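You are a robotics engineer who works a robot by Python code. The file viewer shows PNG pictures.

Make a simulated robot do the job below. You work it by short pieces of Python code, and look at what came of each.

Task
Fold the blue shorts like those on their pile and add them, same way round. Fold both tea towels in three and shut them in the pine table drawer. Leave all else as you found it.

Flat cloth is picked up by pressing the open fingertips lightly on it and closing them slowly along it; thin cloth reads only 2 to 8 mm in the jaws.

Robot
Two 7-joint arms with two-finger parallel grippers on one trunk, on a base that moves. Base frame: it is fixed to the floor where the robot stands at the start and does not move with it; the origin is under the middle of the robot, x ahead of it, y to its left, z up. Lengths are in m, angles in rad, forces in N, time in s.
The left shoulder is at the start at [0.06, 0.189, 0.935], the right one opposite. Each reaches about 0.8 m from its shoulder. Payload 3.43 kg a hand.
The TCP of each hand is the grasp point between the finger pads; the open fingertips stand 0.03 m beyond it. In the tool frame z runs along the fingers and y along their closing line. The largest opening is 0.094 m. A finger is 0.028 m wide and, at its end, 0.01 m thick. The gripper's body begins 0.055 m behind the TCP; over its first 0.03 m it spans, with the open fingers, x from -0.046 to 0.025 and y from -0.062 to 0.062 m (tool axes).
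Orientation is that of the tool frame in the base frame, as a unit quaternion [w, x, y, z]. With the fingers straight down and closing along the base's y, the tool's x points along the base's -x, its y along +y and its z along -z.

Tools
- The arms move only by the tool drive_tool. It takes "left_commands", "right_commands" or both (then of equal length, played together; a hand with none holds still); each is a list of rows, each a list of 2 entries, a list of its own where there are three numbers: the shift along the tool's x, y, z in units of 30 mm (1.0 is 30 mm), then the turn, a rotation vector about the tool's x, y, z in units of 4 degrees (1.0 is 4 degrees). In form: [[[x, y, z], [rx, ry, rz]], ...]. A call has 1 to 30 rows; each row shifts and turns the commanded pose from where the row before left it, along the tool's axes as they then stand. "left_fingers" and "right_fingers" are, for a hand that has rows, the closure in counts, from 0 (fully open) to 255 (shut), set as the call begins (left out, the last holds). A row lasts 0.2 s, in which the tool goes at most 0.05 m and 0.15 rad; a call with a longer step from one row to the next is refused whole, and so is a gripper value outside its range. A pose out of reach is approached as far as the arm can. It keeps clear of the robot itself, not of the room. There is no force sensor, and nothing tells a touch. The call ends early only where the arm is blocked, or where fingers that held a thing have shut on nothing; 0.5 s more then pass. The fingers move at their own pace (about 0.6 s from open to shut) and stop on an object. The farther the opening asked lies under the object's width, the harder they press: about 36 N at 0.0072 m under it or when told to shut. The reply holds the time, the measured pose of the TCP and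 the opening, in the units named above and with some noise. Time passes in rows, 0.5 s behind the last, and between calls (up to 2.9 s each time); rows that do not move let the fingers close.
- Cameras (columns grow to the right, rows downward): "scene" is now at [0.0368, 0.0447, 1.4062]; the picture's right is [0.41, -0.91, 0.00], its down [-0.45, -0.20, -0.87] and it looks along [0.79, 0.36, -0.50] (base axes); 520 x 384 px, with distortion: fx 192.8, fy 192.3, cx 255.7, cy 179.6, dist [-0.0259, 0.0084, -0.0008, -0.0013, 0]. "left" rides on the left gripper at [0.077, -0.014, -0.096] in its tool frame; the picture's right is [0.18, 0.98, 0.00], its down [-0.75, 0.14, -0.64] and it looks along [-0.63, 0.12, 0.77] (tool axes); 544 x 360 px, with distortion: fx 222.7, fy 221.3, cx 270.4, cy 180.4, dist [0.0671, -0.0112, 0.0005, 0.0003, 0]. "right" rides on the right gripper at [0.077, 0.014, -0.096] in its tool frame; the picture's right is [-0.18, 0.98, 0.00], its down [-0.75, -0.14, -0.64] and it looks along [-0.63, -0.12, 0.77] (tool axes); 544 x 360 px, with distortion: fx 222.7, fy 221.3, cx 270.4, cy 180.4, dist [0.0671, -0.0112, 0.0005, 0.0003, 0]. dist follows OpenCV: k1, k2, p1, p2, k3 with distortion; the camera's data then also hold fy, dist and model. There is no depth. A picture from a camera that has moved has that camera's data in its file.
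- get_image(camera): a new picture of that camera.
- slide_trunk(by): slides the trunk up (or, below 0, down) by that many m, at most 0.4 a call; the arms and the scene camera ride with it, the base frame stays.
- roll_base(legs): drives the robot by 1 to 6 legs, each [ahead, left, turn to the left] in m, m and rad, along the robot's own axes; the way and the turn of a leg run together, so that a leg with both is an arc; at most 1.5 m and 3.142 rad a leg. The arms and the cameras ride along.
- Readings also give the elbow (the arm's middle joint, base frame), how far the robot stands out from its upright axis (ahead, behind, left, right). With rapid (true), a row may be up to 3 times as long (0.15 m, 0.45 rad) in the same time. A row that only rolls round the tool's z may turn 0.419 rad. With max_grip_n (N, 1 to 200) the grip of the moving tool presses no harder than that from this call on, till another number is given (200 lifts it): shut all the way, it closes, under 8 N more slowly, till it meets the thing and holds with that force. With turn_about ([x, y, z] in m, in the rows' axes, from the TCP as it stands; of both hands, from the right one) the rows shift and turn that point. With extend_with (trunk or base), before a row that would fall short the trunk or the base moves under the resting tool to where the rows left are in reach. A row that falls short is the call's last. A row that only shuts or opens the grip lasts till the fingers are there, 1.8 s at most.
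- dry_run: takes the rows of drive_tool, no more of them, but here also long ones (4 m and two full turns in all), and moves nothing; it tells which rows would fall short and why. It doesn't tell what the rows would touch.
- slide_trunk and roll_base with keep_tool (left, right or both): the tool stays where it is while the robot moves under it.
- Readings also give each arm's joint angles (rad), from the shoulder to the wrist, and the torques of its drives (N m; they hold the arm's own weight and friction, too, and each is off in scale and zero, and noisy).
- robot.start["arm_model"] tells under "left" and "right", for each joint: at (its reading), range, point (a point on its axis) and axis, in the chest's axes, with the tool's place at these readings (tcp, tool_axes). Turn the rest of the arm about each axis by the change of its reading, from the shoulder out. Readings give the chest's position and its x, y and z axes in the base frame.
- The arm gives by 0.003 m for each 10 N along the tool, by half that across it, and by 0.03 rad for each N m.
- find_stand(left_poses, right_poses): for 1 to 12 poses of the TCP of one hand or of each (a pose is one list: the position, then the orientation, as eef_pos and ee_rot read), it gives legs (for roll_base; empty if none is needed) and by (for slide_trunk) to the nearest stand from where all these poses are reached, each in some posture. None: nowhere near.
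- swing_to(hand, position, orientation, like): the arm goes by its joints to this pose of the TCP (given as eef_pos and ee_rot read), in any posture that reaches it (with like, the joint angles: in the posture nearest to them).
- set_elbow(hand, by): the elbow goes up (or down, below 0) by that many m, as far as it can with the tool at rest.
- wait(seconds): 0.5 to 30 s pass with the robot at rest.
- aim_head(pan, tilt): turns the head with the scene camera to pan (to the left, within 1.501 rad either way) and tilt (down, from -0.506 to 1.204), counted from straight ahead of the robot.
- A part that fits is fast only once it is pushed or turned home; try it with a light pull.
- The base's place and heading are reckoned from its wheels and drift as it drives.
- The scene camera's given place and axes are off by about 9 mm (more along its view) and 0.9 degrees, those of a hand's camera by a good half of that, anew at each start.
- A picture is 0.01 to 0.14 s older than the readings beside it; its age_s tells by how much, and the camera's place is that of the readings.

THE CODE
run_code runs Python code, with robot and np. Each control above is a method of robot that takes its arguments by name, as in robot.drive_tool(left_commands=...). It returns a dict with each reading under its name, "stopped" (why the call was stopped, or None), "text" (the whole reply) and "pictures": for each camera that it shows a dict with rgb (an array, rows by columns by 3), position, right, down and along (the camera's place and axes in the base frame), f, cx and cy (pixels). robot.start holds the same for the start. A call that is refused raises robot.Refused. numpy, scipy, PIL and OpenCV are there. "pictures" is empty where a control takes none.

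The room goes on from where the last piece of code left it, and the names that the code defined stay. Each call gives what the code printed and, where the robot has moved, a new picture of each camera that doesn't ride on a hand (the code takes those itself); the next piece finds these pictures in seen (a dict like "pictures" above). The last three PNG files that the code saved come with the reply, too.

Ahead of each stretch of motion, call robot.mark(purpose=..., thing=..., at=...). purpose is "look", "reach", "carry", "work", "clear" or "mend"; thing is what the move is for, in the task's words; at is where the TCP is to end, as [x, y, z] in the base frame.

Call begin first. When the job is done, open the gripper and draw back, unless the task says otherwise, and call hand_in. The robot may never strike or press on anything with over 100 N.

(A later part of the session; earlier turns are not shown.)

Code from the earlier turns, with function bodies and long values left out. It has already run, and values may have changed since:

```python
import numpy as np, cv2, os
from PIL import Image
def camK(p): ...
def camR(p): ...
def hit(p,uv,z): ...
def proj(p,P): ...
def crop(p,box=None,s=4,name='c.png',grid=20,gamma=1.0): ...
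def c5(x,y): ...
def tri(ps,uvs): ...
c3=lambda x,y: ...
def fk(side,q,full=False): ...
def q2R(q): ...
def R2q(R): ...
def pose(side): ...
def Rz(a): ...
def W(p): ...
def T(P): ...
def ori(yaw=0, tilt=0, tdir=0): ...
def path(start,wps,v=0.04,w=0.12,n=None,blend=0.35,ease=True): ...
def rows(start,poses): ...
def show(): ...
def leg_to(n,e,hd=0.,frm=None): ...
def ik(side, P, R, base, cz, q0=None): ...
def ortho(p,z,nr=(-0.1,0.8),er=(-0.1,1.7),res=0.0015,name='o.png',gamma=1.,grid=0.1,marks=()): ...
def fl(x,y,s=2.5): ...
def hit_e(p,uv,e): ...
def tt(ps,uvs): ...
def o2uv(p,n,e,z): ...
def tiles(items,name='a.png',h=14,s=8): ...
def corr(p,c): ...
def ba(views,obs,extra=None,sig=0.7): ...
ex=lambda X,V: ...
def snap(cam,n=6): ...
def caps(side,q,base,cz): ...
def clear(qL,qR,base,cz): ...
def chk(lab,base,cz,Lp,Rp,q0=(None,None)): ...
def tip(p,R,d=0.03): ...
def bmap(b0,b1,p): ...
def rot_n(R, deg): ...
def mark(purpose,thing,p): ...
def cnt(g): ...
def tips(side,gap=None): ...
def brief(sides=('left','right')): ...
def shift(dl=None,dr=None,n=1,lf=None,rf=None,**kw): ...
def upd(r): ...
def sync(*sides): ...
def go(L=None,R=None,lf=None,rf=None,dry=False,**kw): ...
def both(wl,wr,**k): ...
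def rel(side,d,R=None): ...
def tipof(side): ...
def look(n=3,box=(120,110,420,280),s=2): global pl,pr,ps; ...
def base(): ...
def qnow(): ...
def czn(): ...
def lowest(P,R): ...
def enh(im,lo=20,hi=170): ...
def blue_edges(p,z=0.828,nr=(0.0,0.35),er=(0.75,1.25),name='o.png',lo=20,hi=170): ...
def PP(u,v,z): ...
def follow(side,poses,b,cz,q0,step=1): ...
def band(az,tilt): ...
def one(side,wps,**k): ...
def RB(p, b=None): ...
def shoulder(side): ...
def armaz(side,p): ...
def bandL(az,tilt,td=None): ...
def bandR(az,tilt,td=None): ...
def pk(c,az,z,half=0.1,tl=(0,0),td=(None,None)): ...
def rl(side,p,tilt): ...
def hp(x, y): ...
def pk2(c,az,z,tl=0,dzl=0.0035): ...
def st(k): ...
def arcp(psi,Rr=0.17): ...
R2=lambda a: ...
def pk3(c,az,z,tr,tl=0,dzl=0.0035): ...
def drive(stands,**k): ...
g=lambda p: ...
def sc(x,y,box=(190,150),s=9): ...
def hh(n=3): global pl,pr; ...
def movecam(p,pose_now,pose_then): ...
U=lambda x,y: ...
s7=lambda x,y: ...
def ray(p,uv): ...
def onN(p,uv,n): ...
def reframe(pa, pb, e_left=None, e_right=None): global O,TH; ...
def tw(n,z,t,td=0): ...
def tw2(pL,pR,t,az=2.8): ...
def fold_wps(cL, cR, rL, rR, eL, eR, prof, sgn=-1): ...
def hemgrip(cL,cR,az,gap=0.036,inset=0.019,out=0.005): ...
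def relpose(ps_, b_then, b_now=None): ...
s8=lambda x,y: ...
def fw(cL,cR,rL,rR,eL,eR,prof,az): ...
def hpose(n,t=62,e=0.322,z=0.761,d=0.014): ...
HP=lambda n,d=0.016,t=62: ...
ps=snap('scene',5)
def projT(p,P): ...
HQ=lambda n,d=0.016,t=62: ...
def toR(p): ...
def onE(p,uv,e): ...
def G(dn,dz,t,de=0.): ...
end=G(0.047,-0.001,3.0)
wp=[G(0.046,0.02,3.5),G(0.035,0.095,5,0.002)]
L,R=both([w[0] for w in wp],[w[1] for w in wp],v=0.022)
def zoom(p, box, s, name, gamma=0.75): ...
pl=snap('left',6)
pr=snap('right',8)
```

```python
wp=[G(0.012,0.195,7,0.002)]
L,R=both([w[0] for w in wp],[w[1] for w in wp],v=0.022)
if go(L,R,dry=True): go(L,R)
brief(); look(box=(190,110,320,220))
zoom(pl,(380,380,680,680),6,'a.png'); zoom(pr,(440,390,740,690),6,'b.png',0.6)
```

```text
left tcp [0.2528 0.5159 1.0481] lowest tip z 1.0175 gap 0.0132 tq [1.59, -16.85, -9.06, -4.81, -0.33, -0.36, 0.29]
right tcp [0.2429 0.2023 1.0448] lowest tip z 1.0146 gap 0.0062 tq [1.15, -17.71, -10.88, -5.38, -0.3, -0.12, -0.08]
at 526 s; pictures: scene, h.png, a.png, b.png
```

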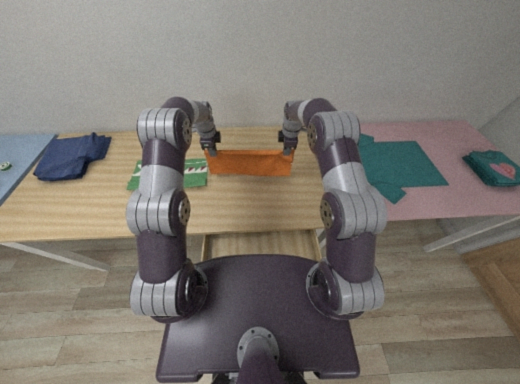

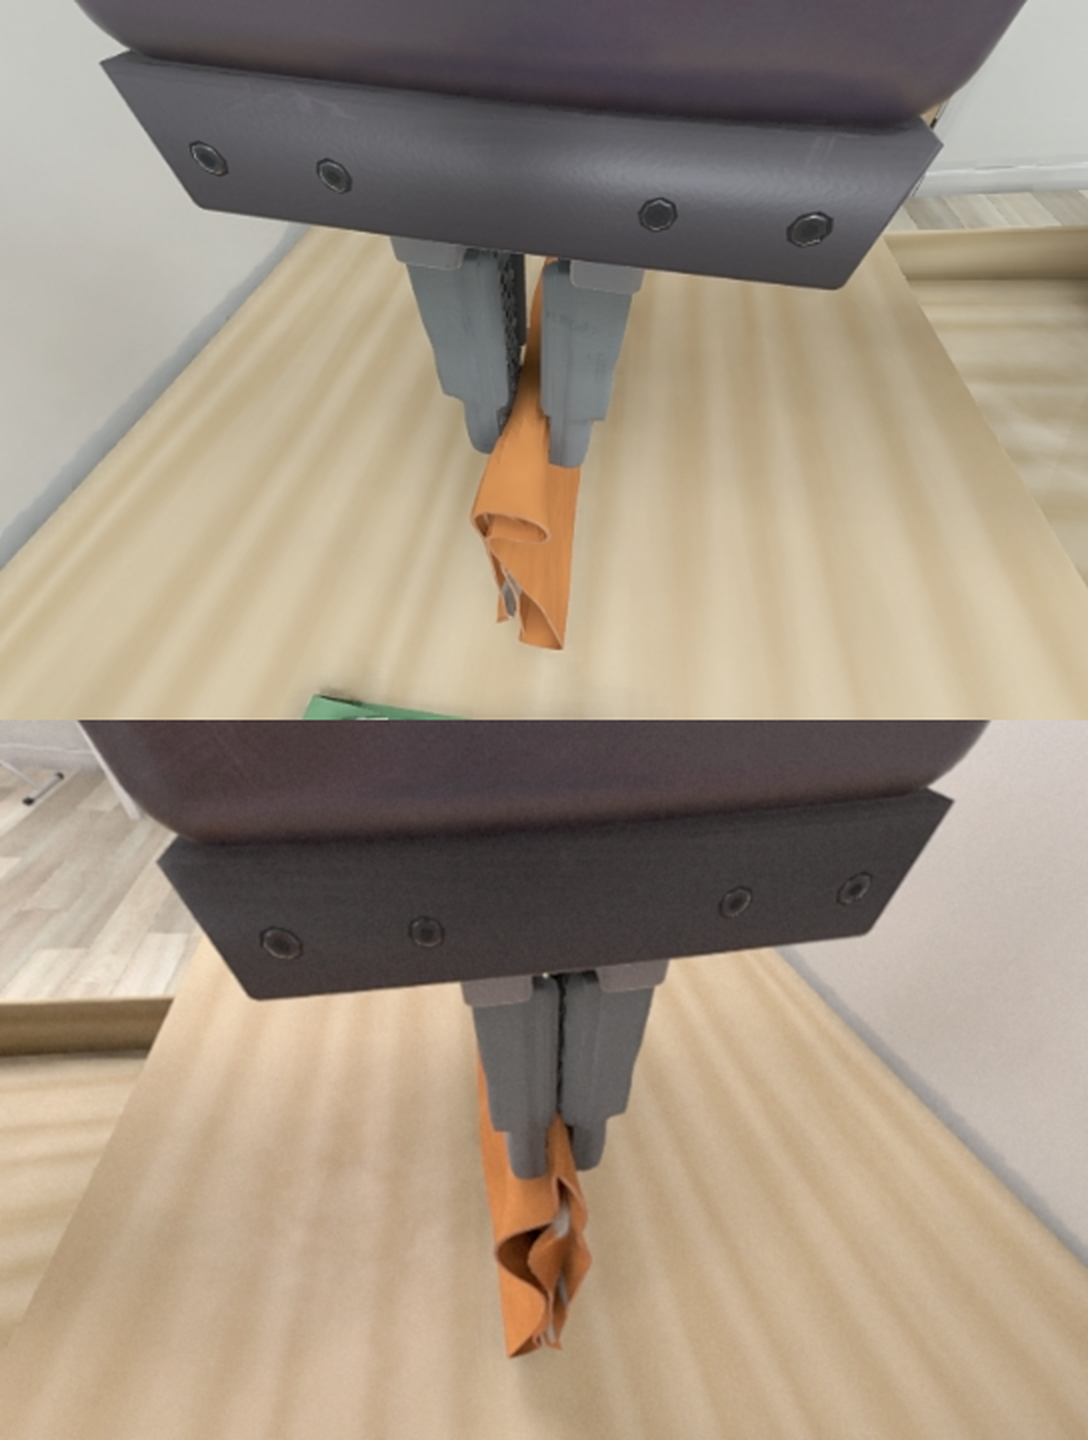

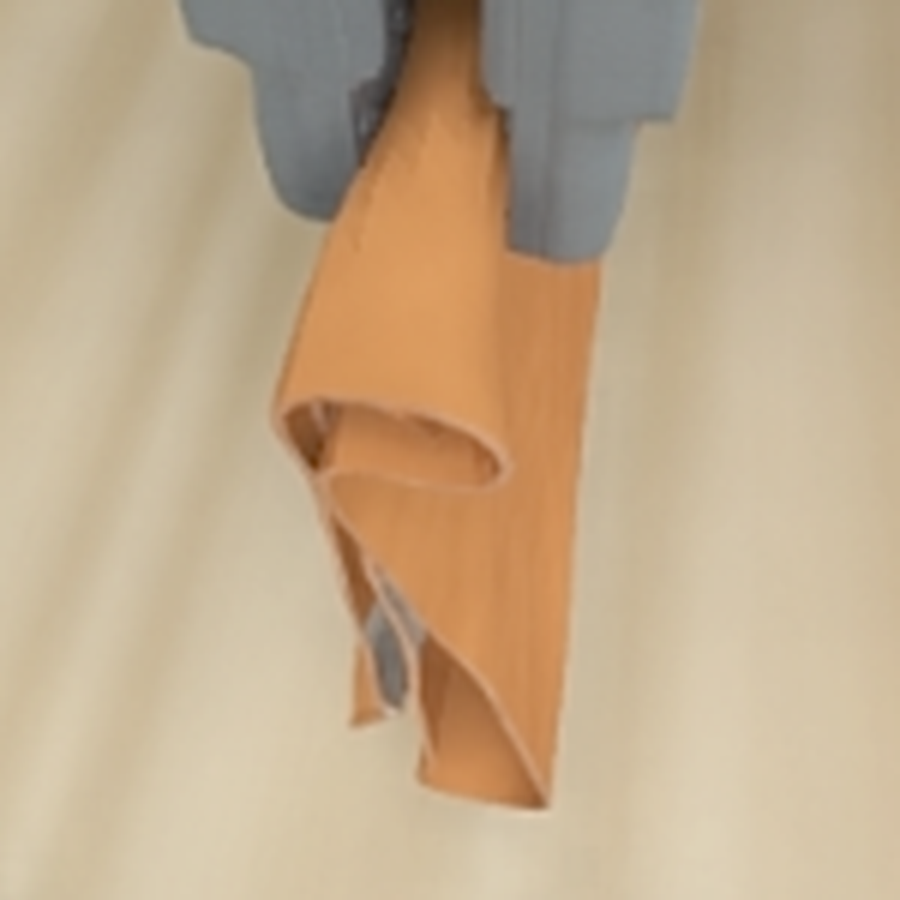

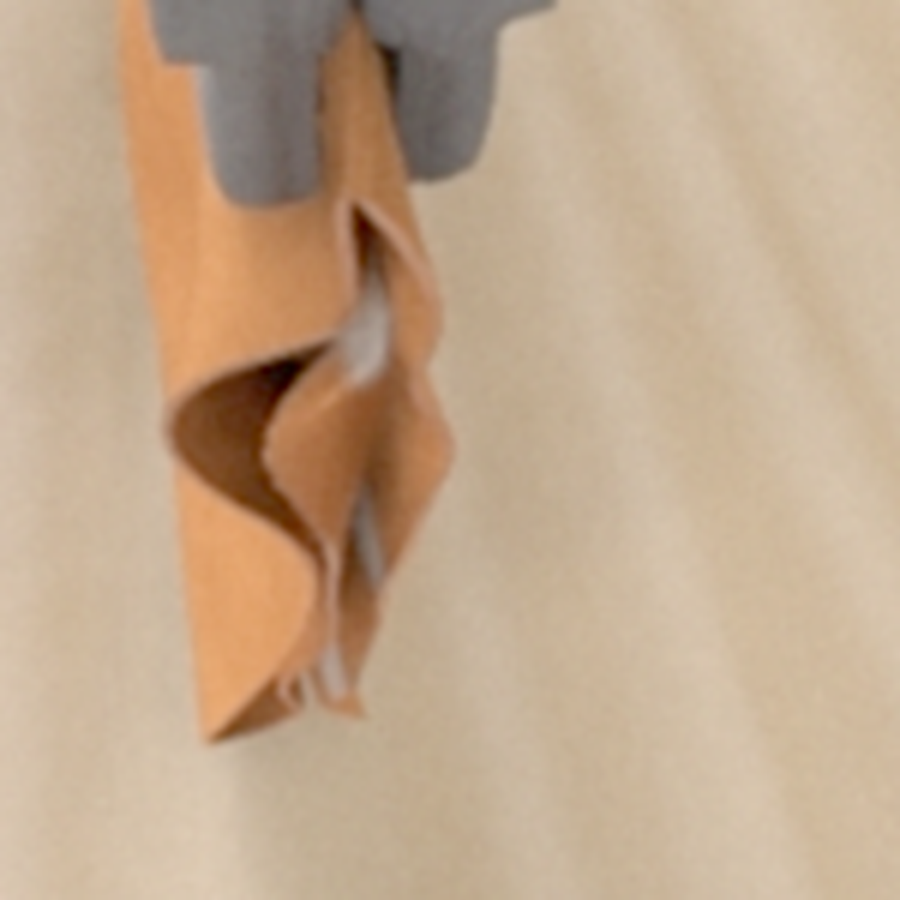

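```python
drive([(-0.665,0.312,0.0)])
look(box=(170,110,350,260)); brief()
```

```text
[[-0.32, -0.05, 0.03]] [-0.667  0.314 -0.042]
left tcp [-0.0764  0.491   1.0495] lowest tip z 1.0189 gap 0.0132 tq [1.84, -16.01, -9.13, -4.93, -0.33, -0.31, 0.29]
right tcp [-0.0779  0.1769  1.0458] lowest tip z 1.0156 gap 0.0062 tq [1.21, -17.17, -11.13, -5.68, -0.29, -0.16, -0.12]
at 530 s; pictures: scene, h.png, a.png
```

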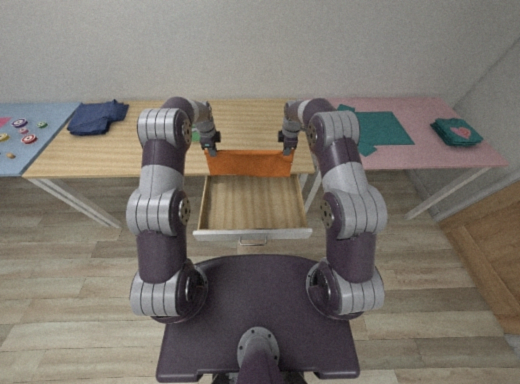

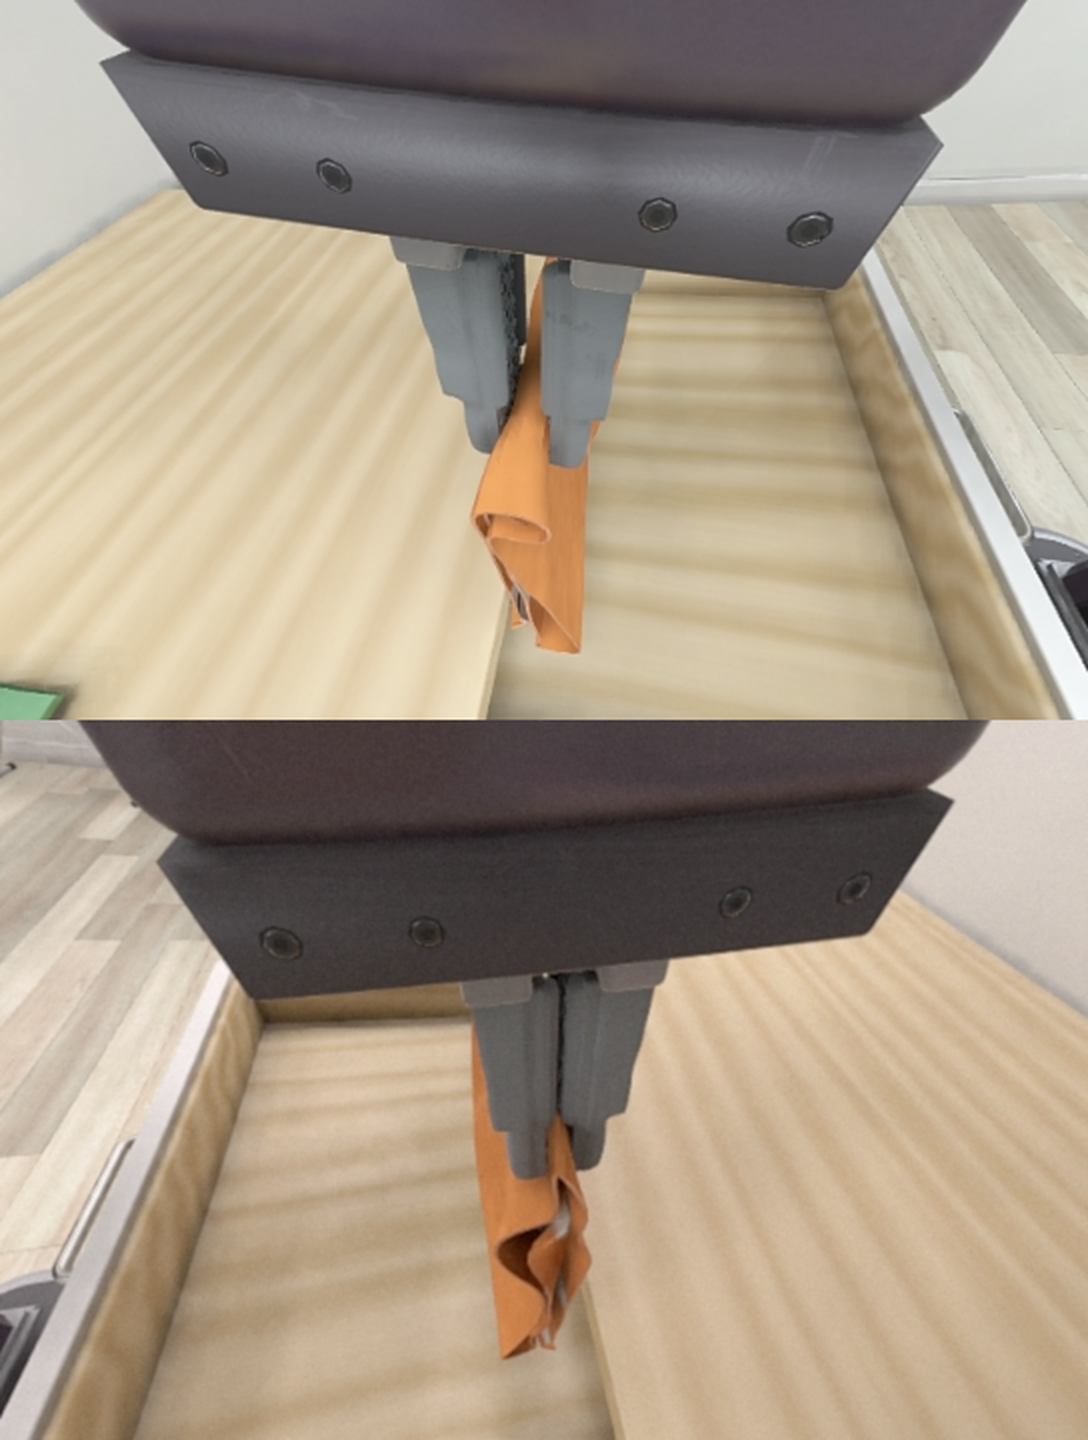

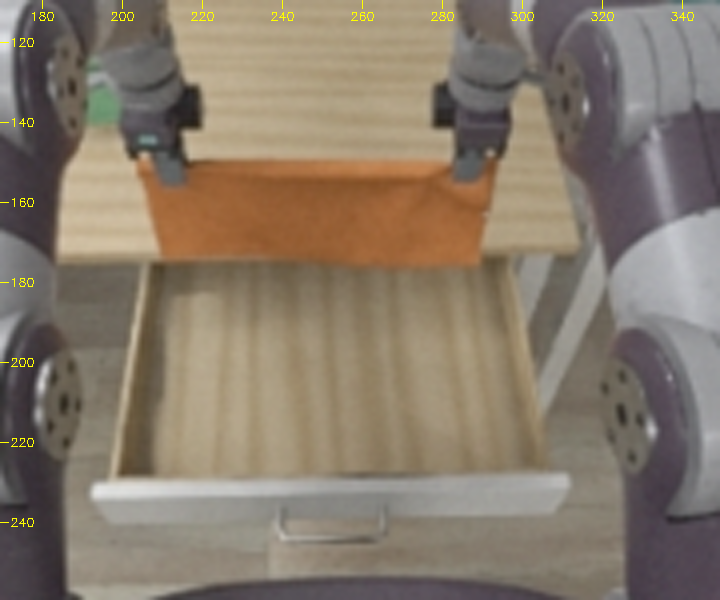

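```python
B=(170,110,350,260)
print('panel top',[T(hit(ps,sc(x,y,B,4),0.795)[0]).round(3) for x,y in ((93,489),(569,481))])
print('walls top',[T(hit(ps,sc(x,y,B,4),0.785)[0]).round(3) for x,y in ((146,266),(115,474),(511,260),(548,468))])
print('edge',[T(hit(ps,sc(x,y,B,4),0.821)[0]).round(3) for x,y in ((70,256),(570,246))])
print('towel',[onN(ps,sc(x,y,B,4),-0.075).round(3) for x,y in ((163,263),(478,264),(140,165),(497,163))])
print('edge L',[T(hit(pl,U(*xy),0.823)[0]).round(3) for xy in ((498,620),(478,715))],'edge R',[T(hit(pr,U(*xy),0.821)[0]).round(3) for xy in ((590,1290),(624,1435))])
print('panel L',[T(hit(pl,U(*xy),0.795)[0]).round(3) for xy in ((862,270),(1055,700))],'R',[T(hit(pr,U(*xy),0.795)[0]).round(3) for xy in ((232,985),(22,1425))])
for z in (0.72,0.725,0.73,0.735):
    print(z,'floor/front L',[T(hit(pl,U(*xy),z)[0]).round(3) for xy in ((824,294),(965,712))],'R',[T(hit(pr,U(*xy),z)[0]).round(3) for xy in ((265,1022),(135,1435))])
print('bar',tt([pl,pr,ps],[U(1027,535),U(133,1143),sc(281,537,B,4)]),tt([pl,pr,ps],[U(959,413),U(62,1272),sc(383,535,B,4)]))
```

```text
panel top [array([-0.34 ,  0.596,  0.795]), array([-0.339,  0.06 ,  0.795])]
walls top [array([-0.02 ,  0.582,  0.785]), array([-0.319,  0.577,  0.785]), array([-0.018,  0.08 ,  0.785]), array([-0.32 ,  0.078,  0.785])]
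edge [array([-0.028,  0.674,  0.821]), array([-0.023,  0.007,  0.821])]
towel [array([-0.075,  0.536,  0.864]), array([-0.075,  0.141,  0.853]), array([-0.075,  0.526,  1.039]), array([-0.075,  0.144,  1.034])]
edge L [array([-0.026,  0.509,  0.823]), array([-0.026,  0.555,  0.823])] edge R [array([-0.018,  0.179,  0.821]), array([-0.017,  0.104,  0.821])]
panel L [array([-0.333,  0.106,  0.795]), array([-0.329,  0.487,  0.795])] R [array([-0.32 ,  0.549,  0.795]), array([-0.329,  0.173,  0.795])]
0.72 floor/front L [array([-0.329,  0.057,  0.72 ]), array([-0.323,  0.487,  0.72 ])] R [array([-0.318,  0.573,  0.72 ]), array([-0.313,  0.169,  0.72 ])]
0.725 floor/front L [array([-0.327,  0.063,  0.725]), array([-0.321,  0.488,  0.725])] R [array([-0.315,  0.567,  0.725]), array([-0.311,  0.168,  0.725])]
0.73 floor/front L [array([-0.324,  0.07 ,  0.73 ]), array([-0.318,  0.489,  0.73 ])] R [array([-0.313,  0.561,  0.73 ]), array([-0.308,  0.167,  0.73 ])]
0.735 floor/front L [array([-0.321,  0.076,  0.735]), array([-0.316,  0.49 ,  0.735])] R [array([-0.31 ,  0.556,  0.735]), array([-0.305,  0.166,  0.735])]
bar (array([-0.3803,  0.3815,  0.7544]), array([5.37, 6.51, 1.34])) (array([-0.3807,  0.2697,  0.7551]), array([2.53, 6.48, 0.79]))
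at 530 s; pictures: none, as the robot has not moved
```

```python
sep=tipof('left')[1]-tipof('right')[1]; print(sep,tipof('left'),tipof('right'))
def D(n,z,t,ec=0.327,ds=0.): return tip([n,ec+sep/2+ds,z+0.003],bandL(0,t,0)),tip([n,ec-sep/2-ds,z],bandR(0,t,0))
wp=[D(-0.060,0.97,7),D(-0.056,0.915,7),D(-0.075,0.882,7),D(-0.135,0.822,9),D(-0.195,0.768,11),D(-0.235,0.744,12)]
mark('carry','orange tea towel',(wp[-1][0][0]+wp[-1][1][0])/2)
L,R=both([w[0] for w in wp],[w[1] for w in wp],v=0.02)
print(len(L),lowest(*wp[-1][1]))
if go(L,R,dry=True): go(L,R)
brief(); look(box=(170,130,350,260)); print(czn())
```

```text
0.31425661683353434 [-0.0727  0.491   1.0197] [-0.0743  0.1768  1.016 ]
20 0.8142520212316724
left tcp [-0.2408  0.4832  0.7766] lowest tip z 0.7459 gap 0.0132 tq [0.85, -12.41, -4.97, -1.69, -0.06, -0.48, 0.32]
right tcp [-0.2415  0.1698  0.7732] lowest tip z 0.7432 gap 0.0062 tq [0.32, -13.23, -7.39, -2.42, 0.04, -0.2, -0.12]
1.1861
at 535 s; pictures: scene, h.png, a.png
```

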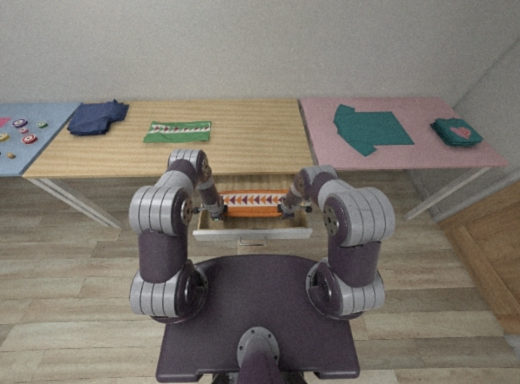

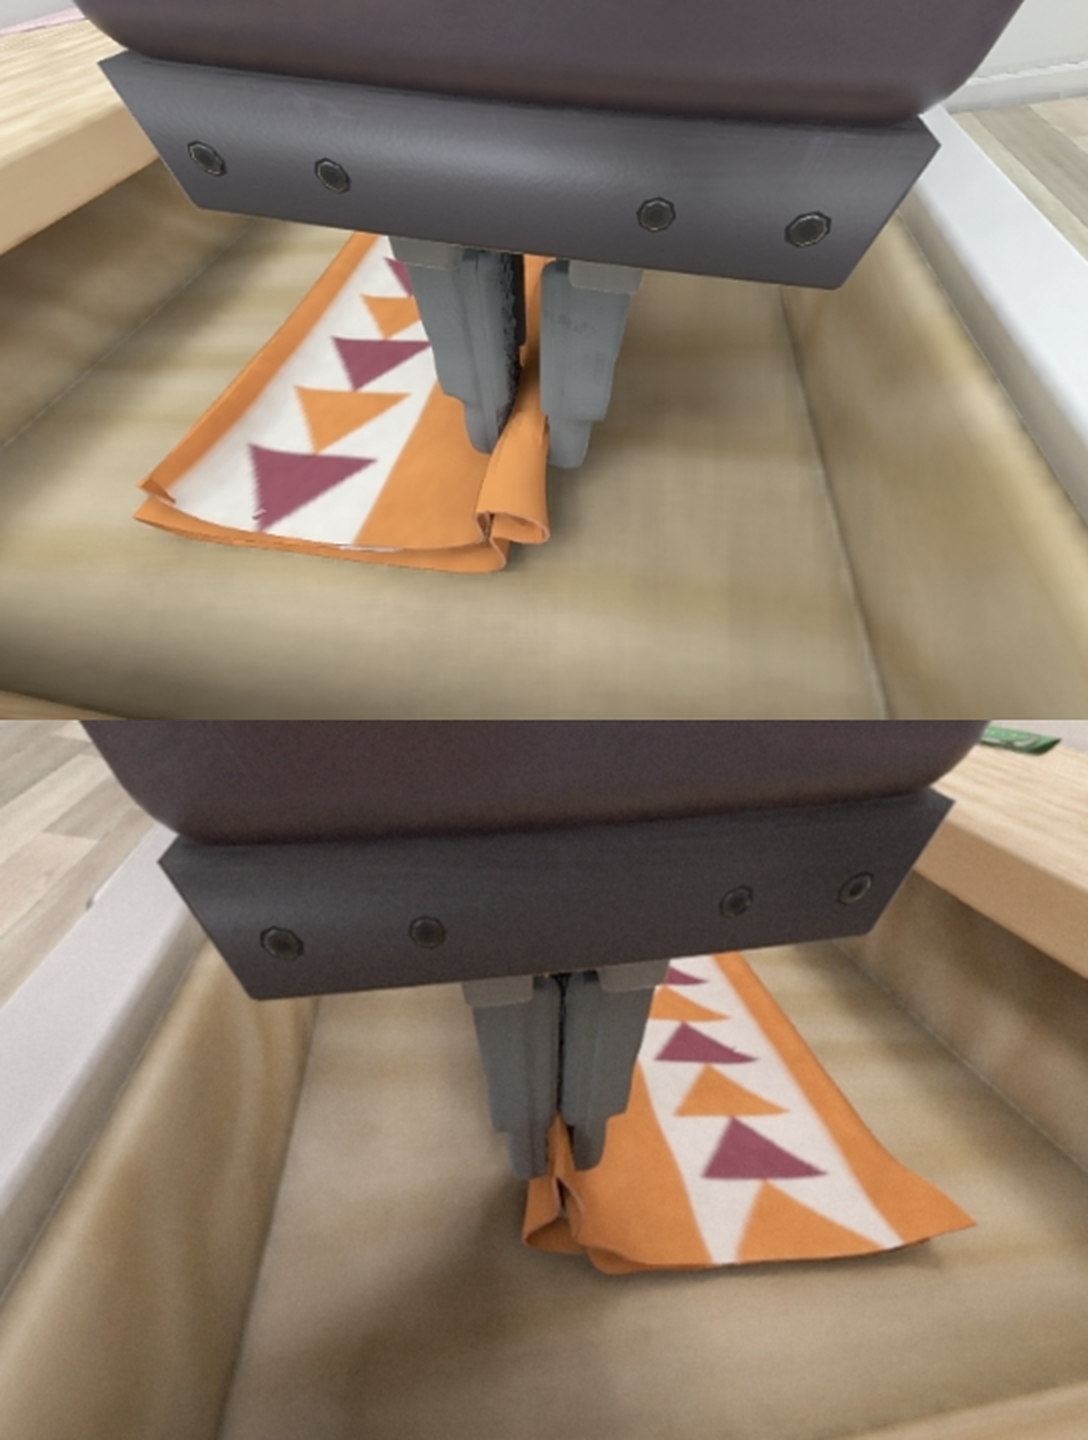

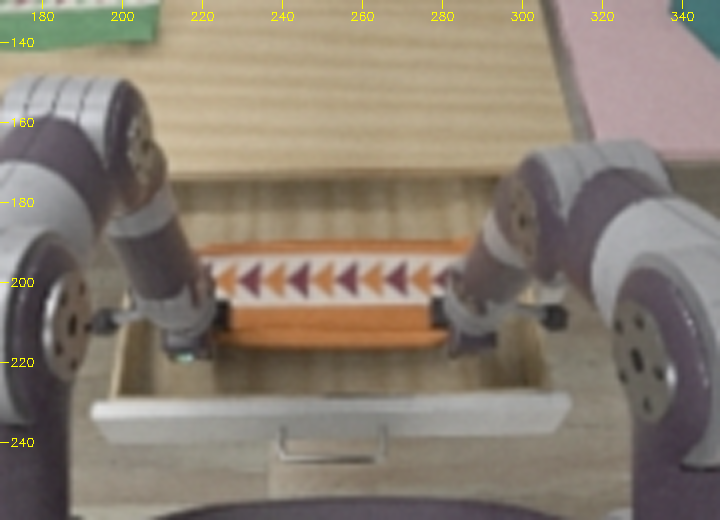

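```python
for z in (0.72,0.725,0.73):
    print(z,'L',[T(hit(pl,U(*xy),z)[0]).round(3) for xy in ((780,295),(888,715))],'R',[T(hit(pr,U(*xy),z)[0]).round(3) for xy in ((318,1000),(222,1420))])
wp=[D(-0.238,0.742,12),D(-0.243,0.743,11),D(-0.250,0.747,10),D(-0.257,0.754,8),D(-0.261,0.764,6),D(-0.262,0.778,5),D(-0.258,0.797,4),D(-0.25,0.817,3),D(-0.243,0.83,3)]
mark('clear','orange tea towel',(wp[-1][0][0]+wp[-1][1][0])/2)
L=[w[0] for w in wp]; R=[w[1] for w in wp]
if go(L,R,dry=True): go(L,R,lf=cnt(0.036),rf=cnt(0.034))
brief(); look(box=(170,130,350,260))
```

```text
0.72 L [array([-0.323,  0.388,  0.72 ]), array([-0.323,  0.534,  0.72 ])] R [array([-0.318,  0.266,  0.72 ]), array([-0.316,  0.115,  0.72 ])]
0.725 L [array([-0.322,  0.393,  0.725]), array([-0.322,  0.535,  0.725])] R [array([-0.316,  0.26 ,  0.725]), array([-0.315,  0.114,  0.725])]
0.73 L [array([-0.32 ,  0.399,  0.73 ]), array([-0.32 ,  0.536,  0.73 ])] R [array([-0.315,  0.254,  0.73 ]), array([-0.313,  0.114,  0.73 ])]
left tcp [-0.2443  0.4836  0.8626] lowest tip z 0.8316 gap 0.036 tq [0.93, -12.66, -6.24, -2.34, 0.07, -0.19, 0.21]
right tcp [-0.2443  0.1701  0.8603] lowest tip z 0.8294 gap 0.0342 tq [0.13, -13.85, -7.8, -2.5, 0.0, -0.04, -0.02]
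at 537 s; pictures: scene, h.png, a.png
```

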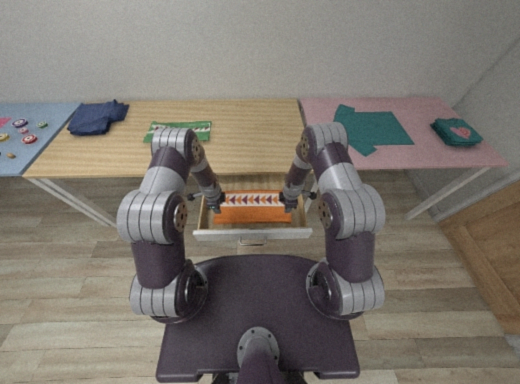

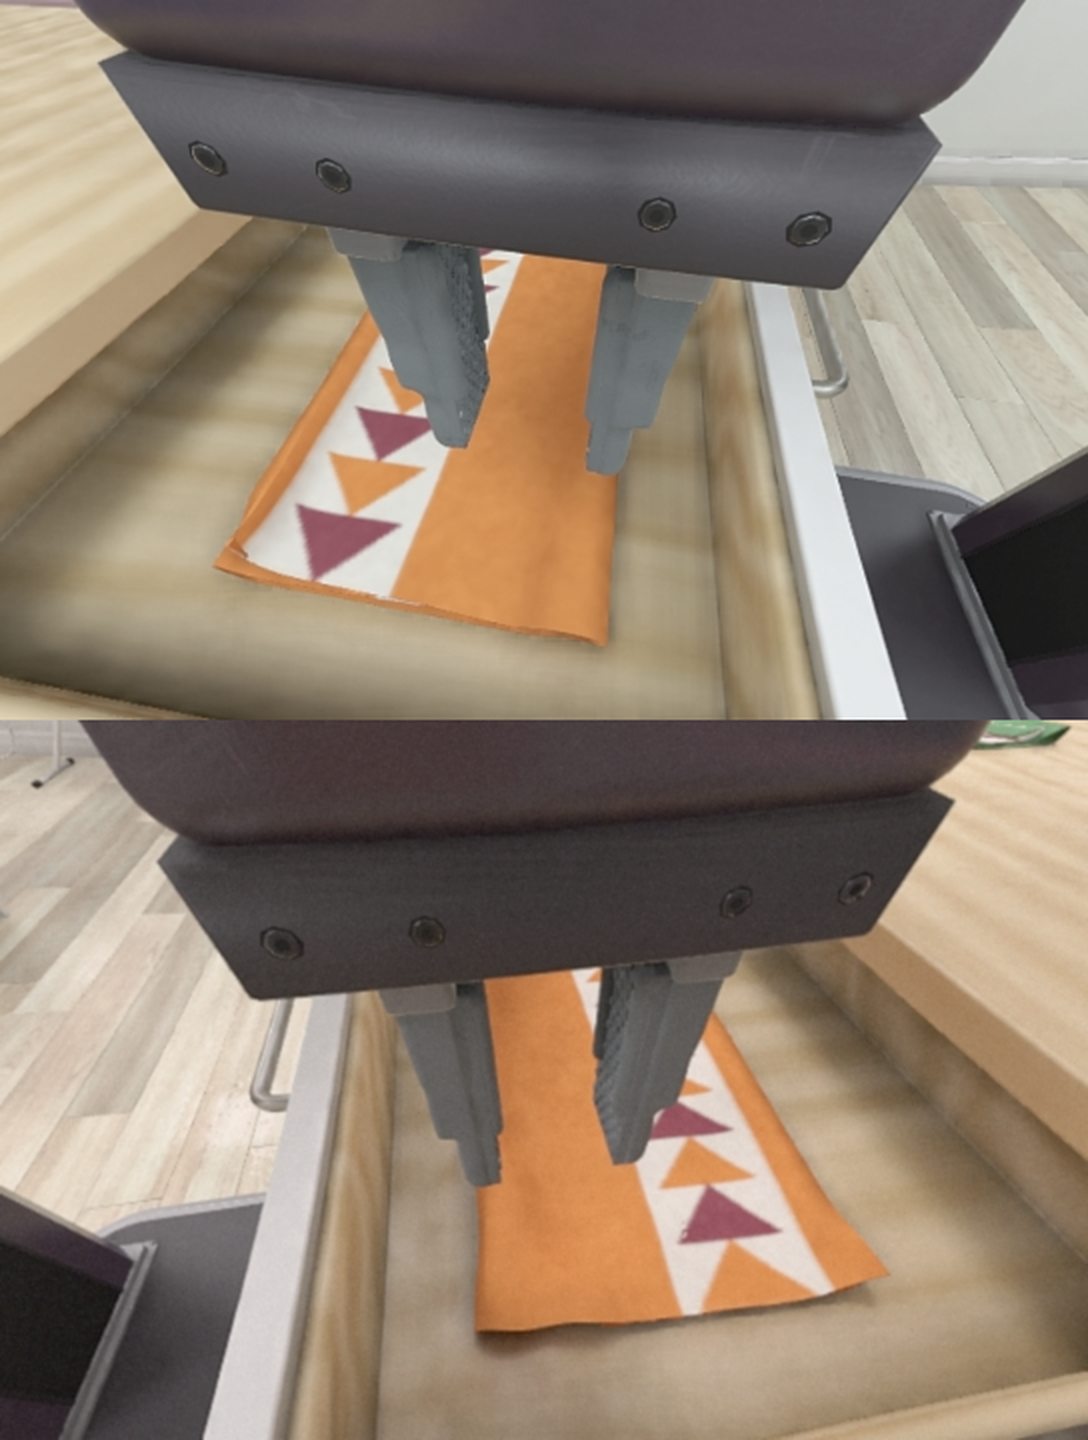

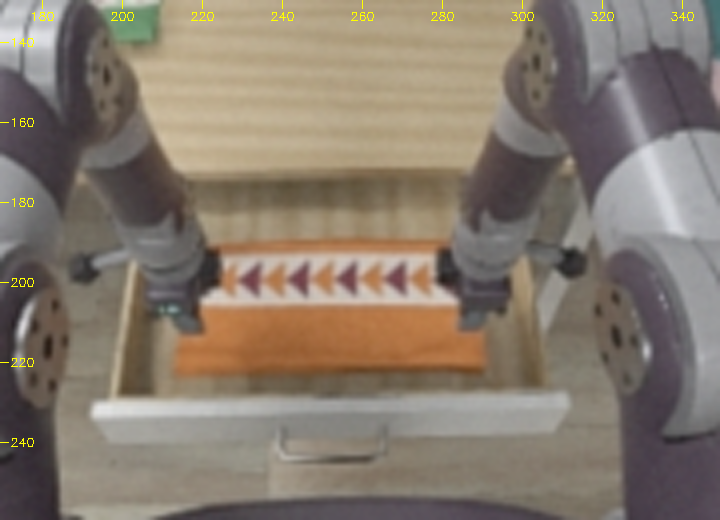

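```python
pl=snap('left',6); pr=snap('right',8)
zoom(pl,(190,440,430,620),10,'a.png'); zoom(pr,(700,440,940,620),10,'b.png',0.6)
print('L',[T(hit(pl,U(*xy),0.729)[0]).round(3) for xy in ((215,568),(606,645),(390,598),(247,560),(365,312))])
print('R',[T(hit(pr,U(*xy),0.727)[0]).round(3) for xy in ((477,1332),(888,1273),(683,1314),(835,1290),(715,1015))])
print('back',[T(hit(pl,U(*xy),0.725)[0]).round(3) for xy in ((305,230),(10,535))],[T(hit(pr,U(*xy),0.725)[0]).round(3) for xy in ((815,990),(1080,1265))])
ortho(ps,0.728,nr=(-0.4,0.05),er=(0.0,0.66),res=0.0007,name='o.png',grid=0.05)
```

```text
L [array([-0.087,  0.517,  0.729]), array([-0.275,  0.518,  0.729]), array([-0.176,  0.517,  0.729]), array([-0.1  ,  0.512,  0.729]), array([-0.074,  0.334,  0.729])]
R [array([-0.273,  0.141,  0.727]), array([-0.07 ,  0.136,  0.727]), array([-0.178,  0.133,  0.727]), array([-0.101,  0.133,  0.727]), array([-0.073,  0.332,  0.727])]
back [array([0.038, 0.228, 0.725]), array([0.03 , 0.517, 0.725])] [array([0.027, 0.353, 0.725]), array([0.031, 0.127, 0.725])]
at 537 s; pictures: a.png, b.png, o.png
```

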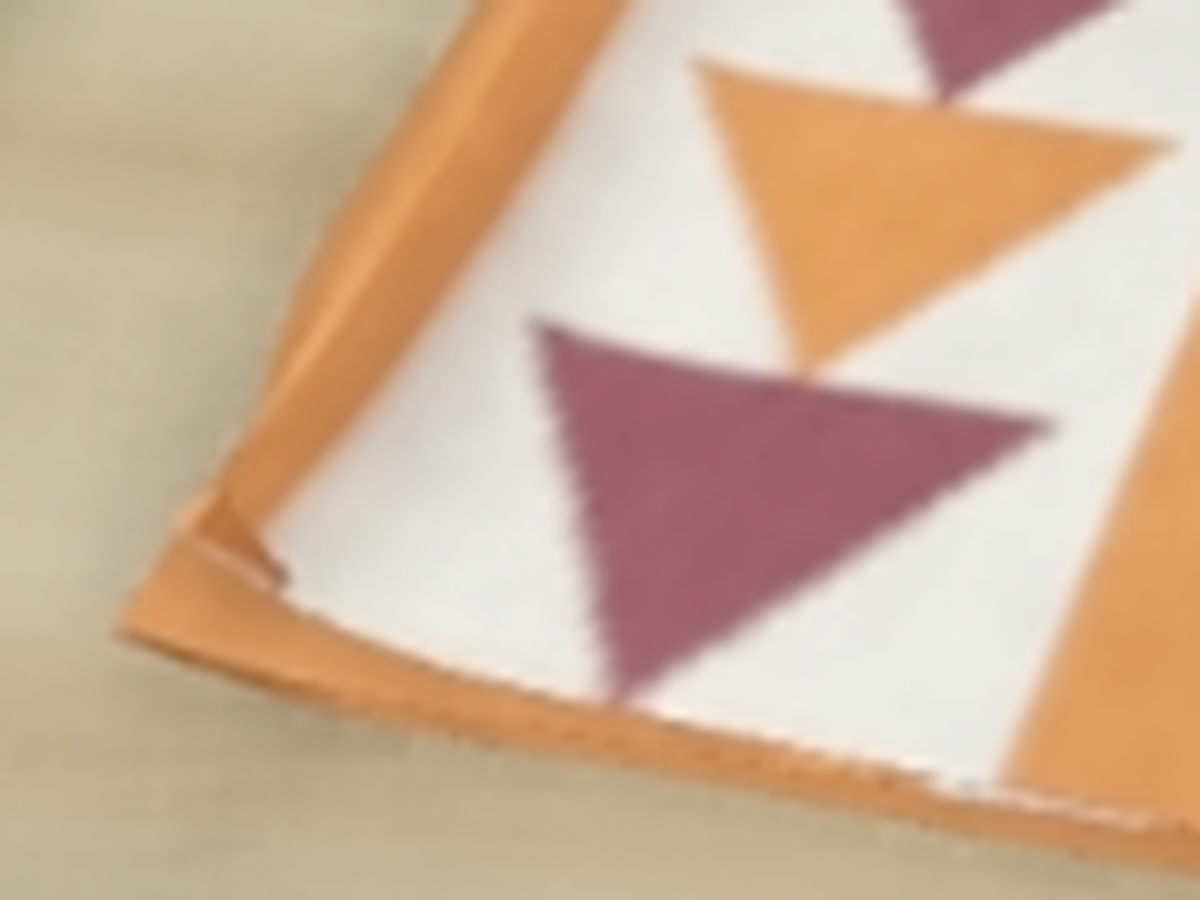

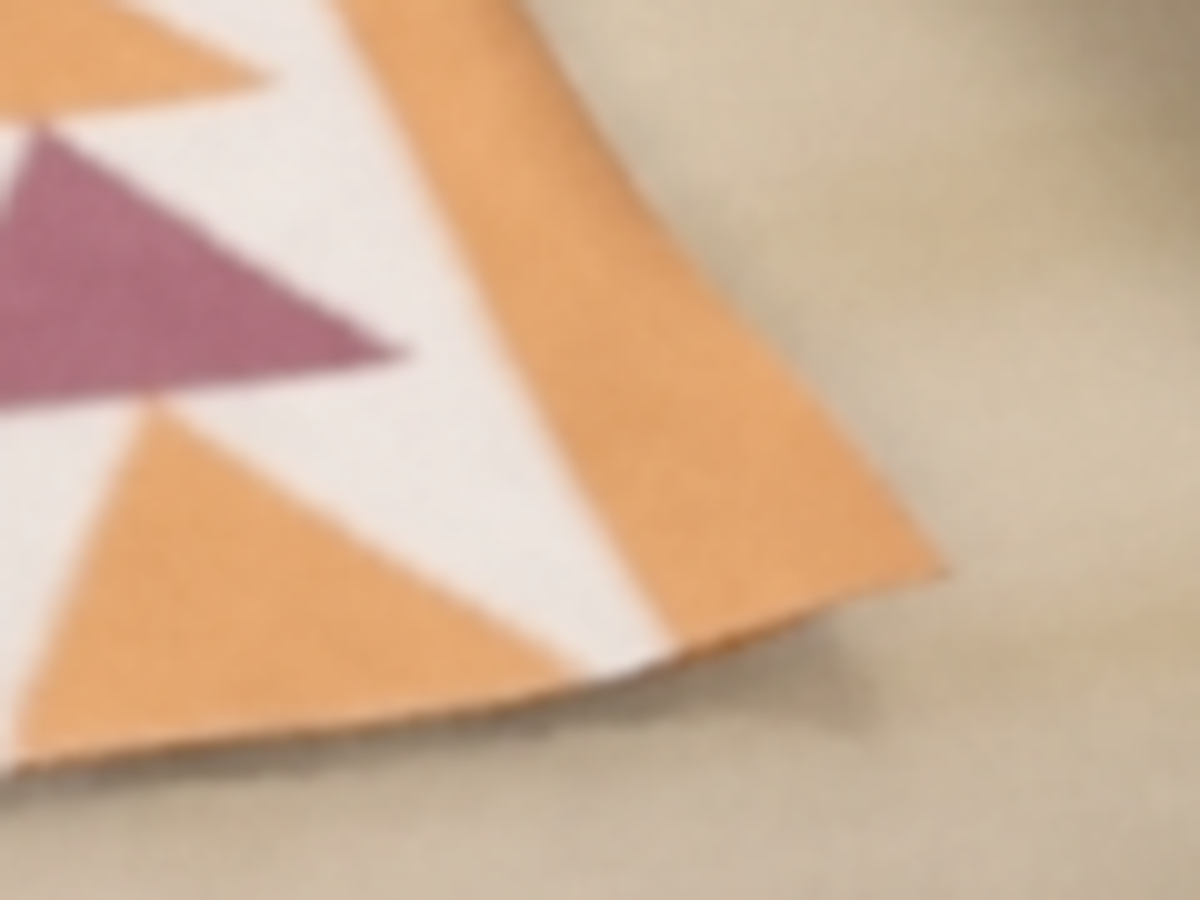

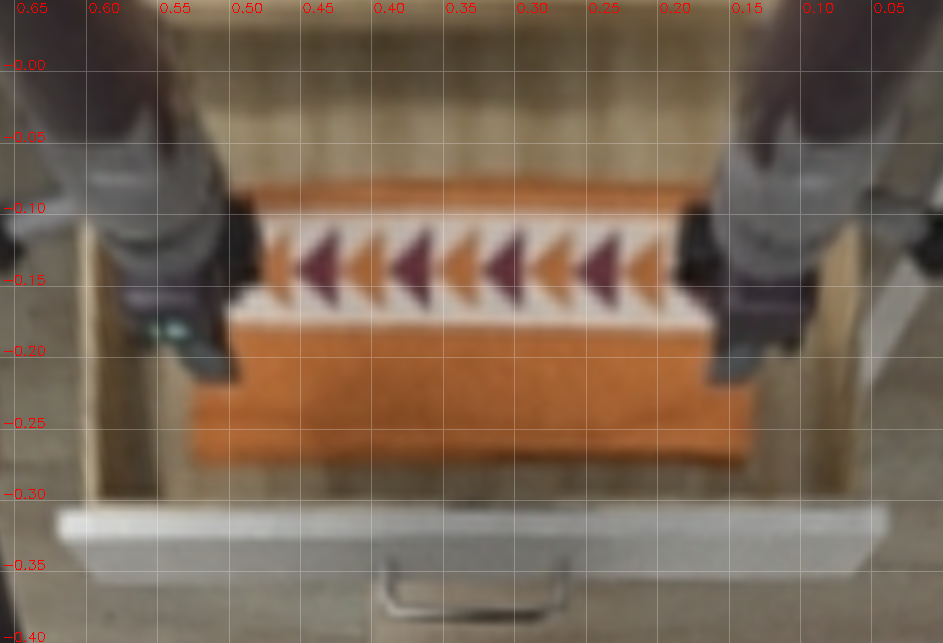

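```python
bG=(-0.315,0.795,0.0)
gL=tip([0.225,0.958,0.872],bandL(0,2,0)); gR=tip([0.235,0.632,0.870],bandR(0,2,0))
mark('reach','green tea towel',(gL[0]+gR[0])/2)
a,c=relpose(gL,bG),relpose(gR,bG)
m=[D(-0.21,0.86,3)]
L,R=both([m[0][0],a],[m[0][1],c],v=0.035,w=0.12)
print(len(L))
if go(L,R,dry=True):
    go(L,R,lf=cnt(0.056),rf=cnt(0.056))
    drive([bG])
    look(box=(100,100,350,240)); brief()
```

```text
6
[[0.35, 0.48, 0.0]] [-0.313  0.795 -0.443]
left tcp [0.2277 0.9534 0.9013] lowest tip z 0.8703 gap 0.056 tq [0.88, -16.5, -7.92, -3.47, 0.07, -0.32, 0.23]
right tcp [0.2379 0.6281 0.8994] lowest tip z 0.8685 gap 0.0562 tq [0.03, -18.47, -9.52, -4.1, -0.01, -0.19, -0.1]
at 542 s; pictures: scene, h.png, a.png
```

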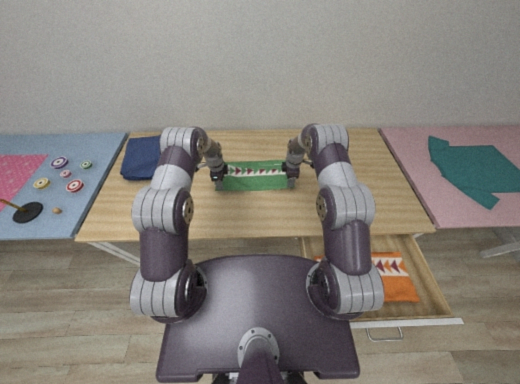

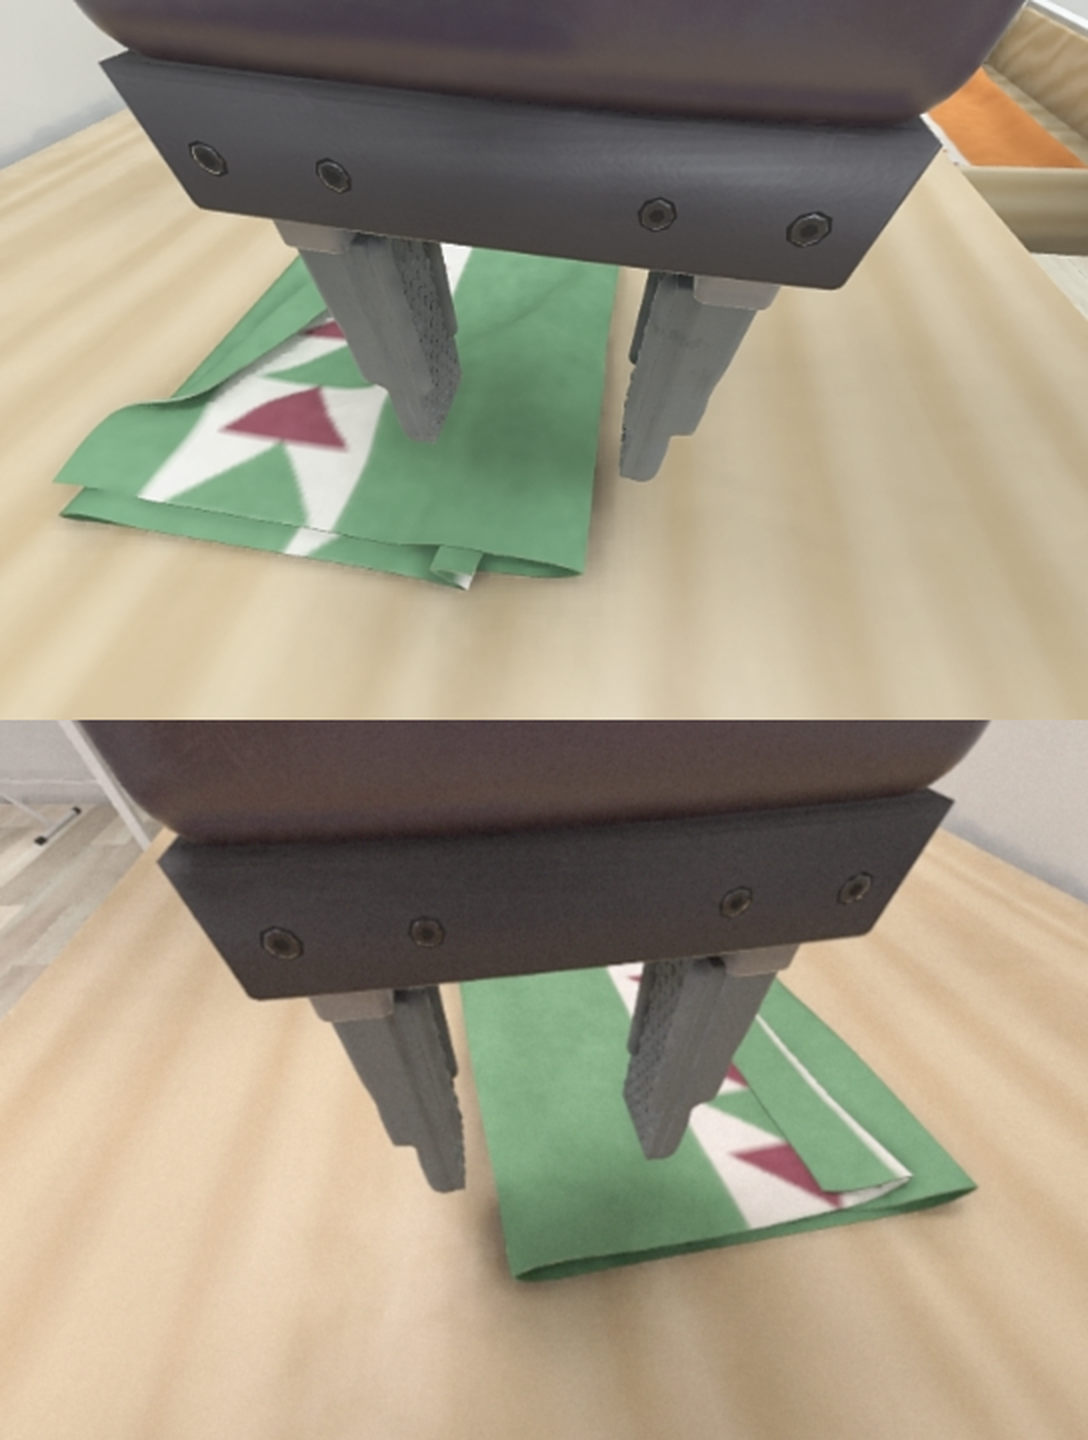

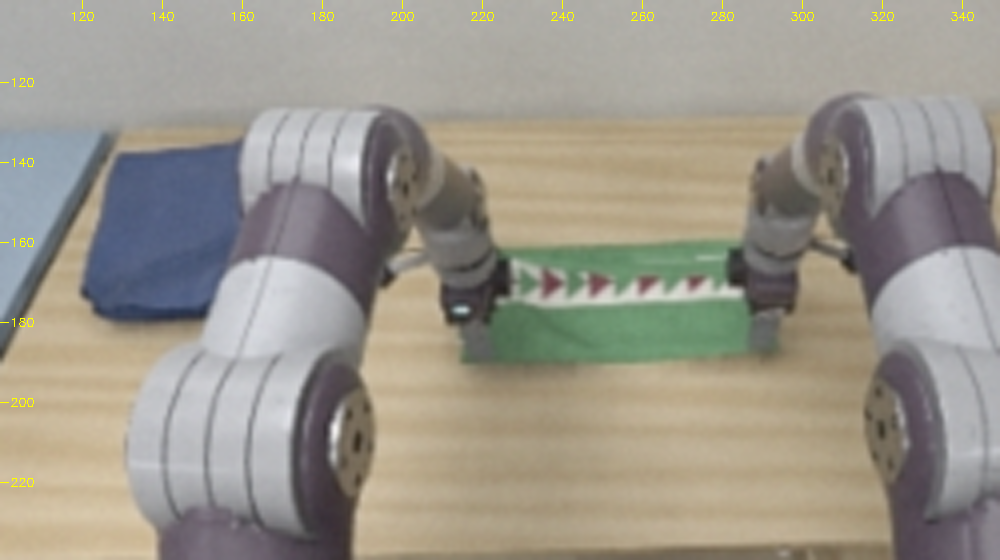

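```python
pl=snap('left',8); pr=snap('right',10)
zoom(pl,(260,480,620,620),8,'a.png'); zoom(pr,(480,420,1000,600),6,'b.png',0.55)
for nm,xy in (('near corner',(584,573)),('near mid',(598,400)),('near in',(618,268)),('far corner',(60,516)),('top hem corner',(54,482)),('inner band in',(287,553)),('inner turn',(468,589)),('inner turn top',(481,551)),('inner hem',(432,570)),('top band in',(332,530)),('top band out',(140,497))):
    print(nm,T(hit(pl,U(*xy),0.827)[0]).round(3))
for nm,xy in (('near corner',(516,1279)),('near mid',(487,1120)),('near in',(461,985)),('far corner',(977,1188)),('turn',(910,1178)),('top band in',(750,1228))):
    print('R',nm,T(hit(pr,U(*xy),0.825)[0]).round(3))
ortho(pl,0.828,nr=(0.17,0.45),er=(0.75,1.03),res=0.0003,name='o.png',grid=0.05,gamma=1.2)
```

```text
near corner [0.208 0.979 0.827]
near mid [0.21  0.904 0.827]
near in [0.209 0.803 0.827]
far corner [0.404 0.99  0.827]
top hem corner [0.418 0.978 0.827]
inner band in [0.313 0.99  0.827]
inner turn [0.246 0.991 0.827]
inner turn top [0.245 0.978 0.827]
inner hem [0.26  0.987 0.827]
top band in [0.302 0.98  0.827]
top band out [0.381 0.979 0.827]
R near corner [0.226 0.601 0.825]
R near mid [0.222 0.672 0.825]
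R near in [0.215 0.773 0.825]
R far corner [0.418 0.608 0.825]
R turn [0.395 0.616 0.825]
R top band in [0.318 0.606 0.825]
at 542 s; pictures: a.png, b.png, o.png
```

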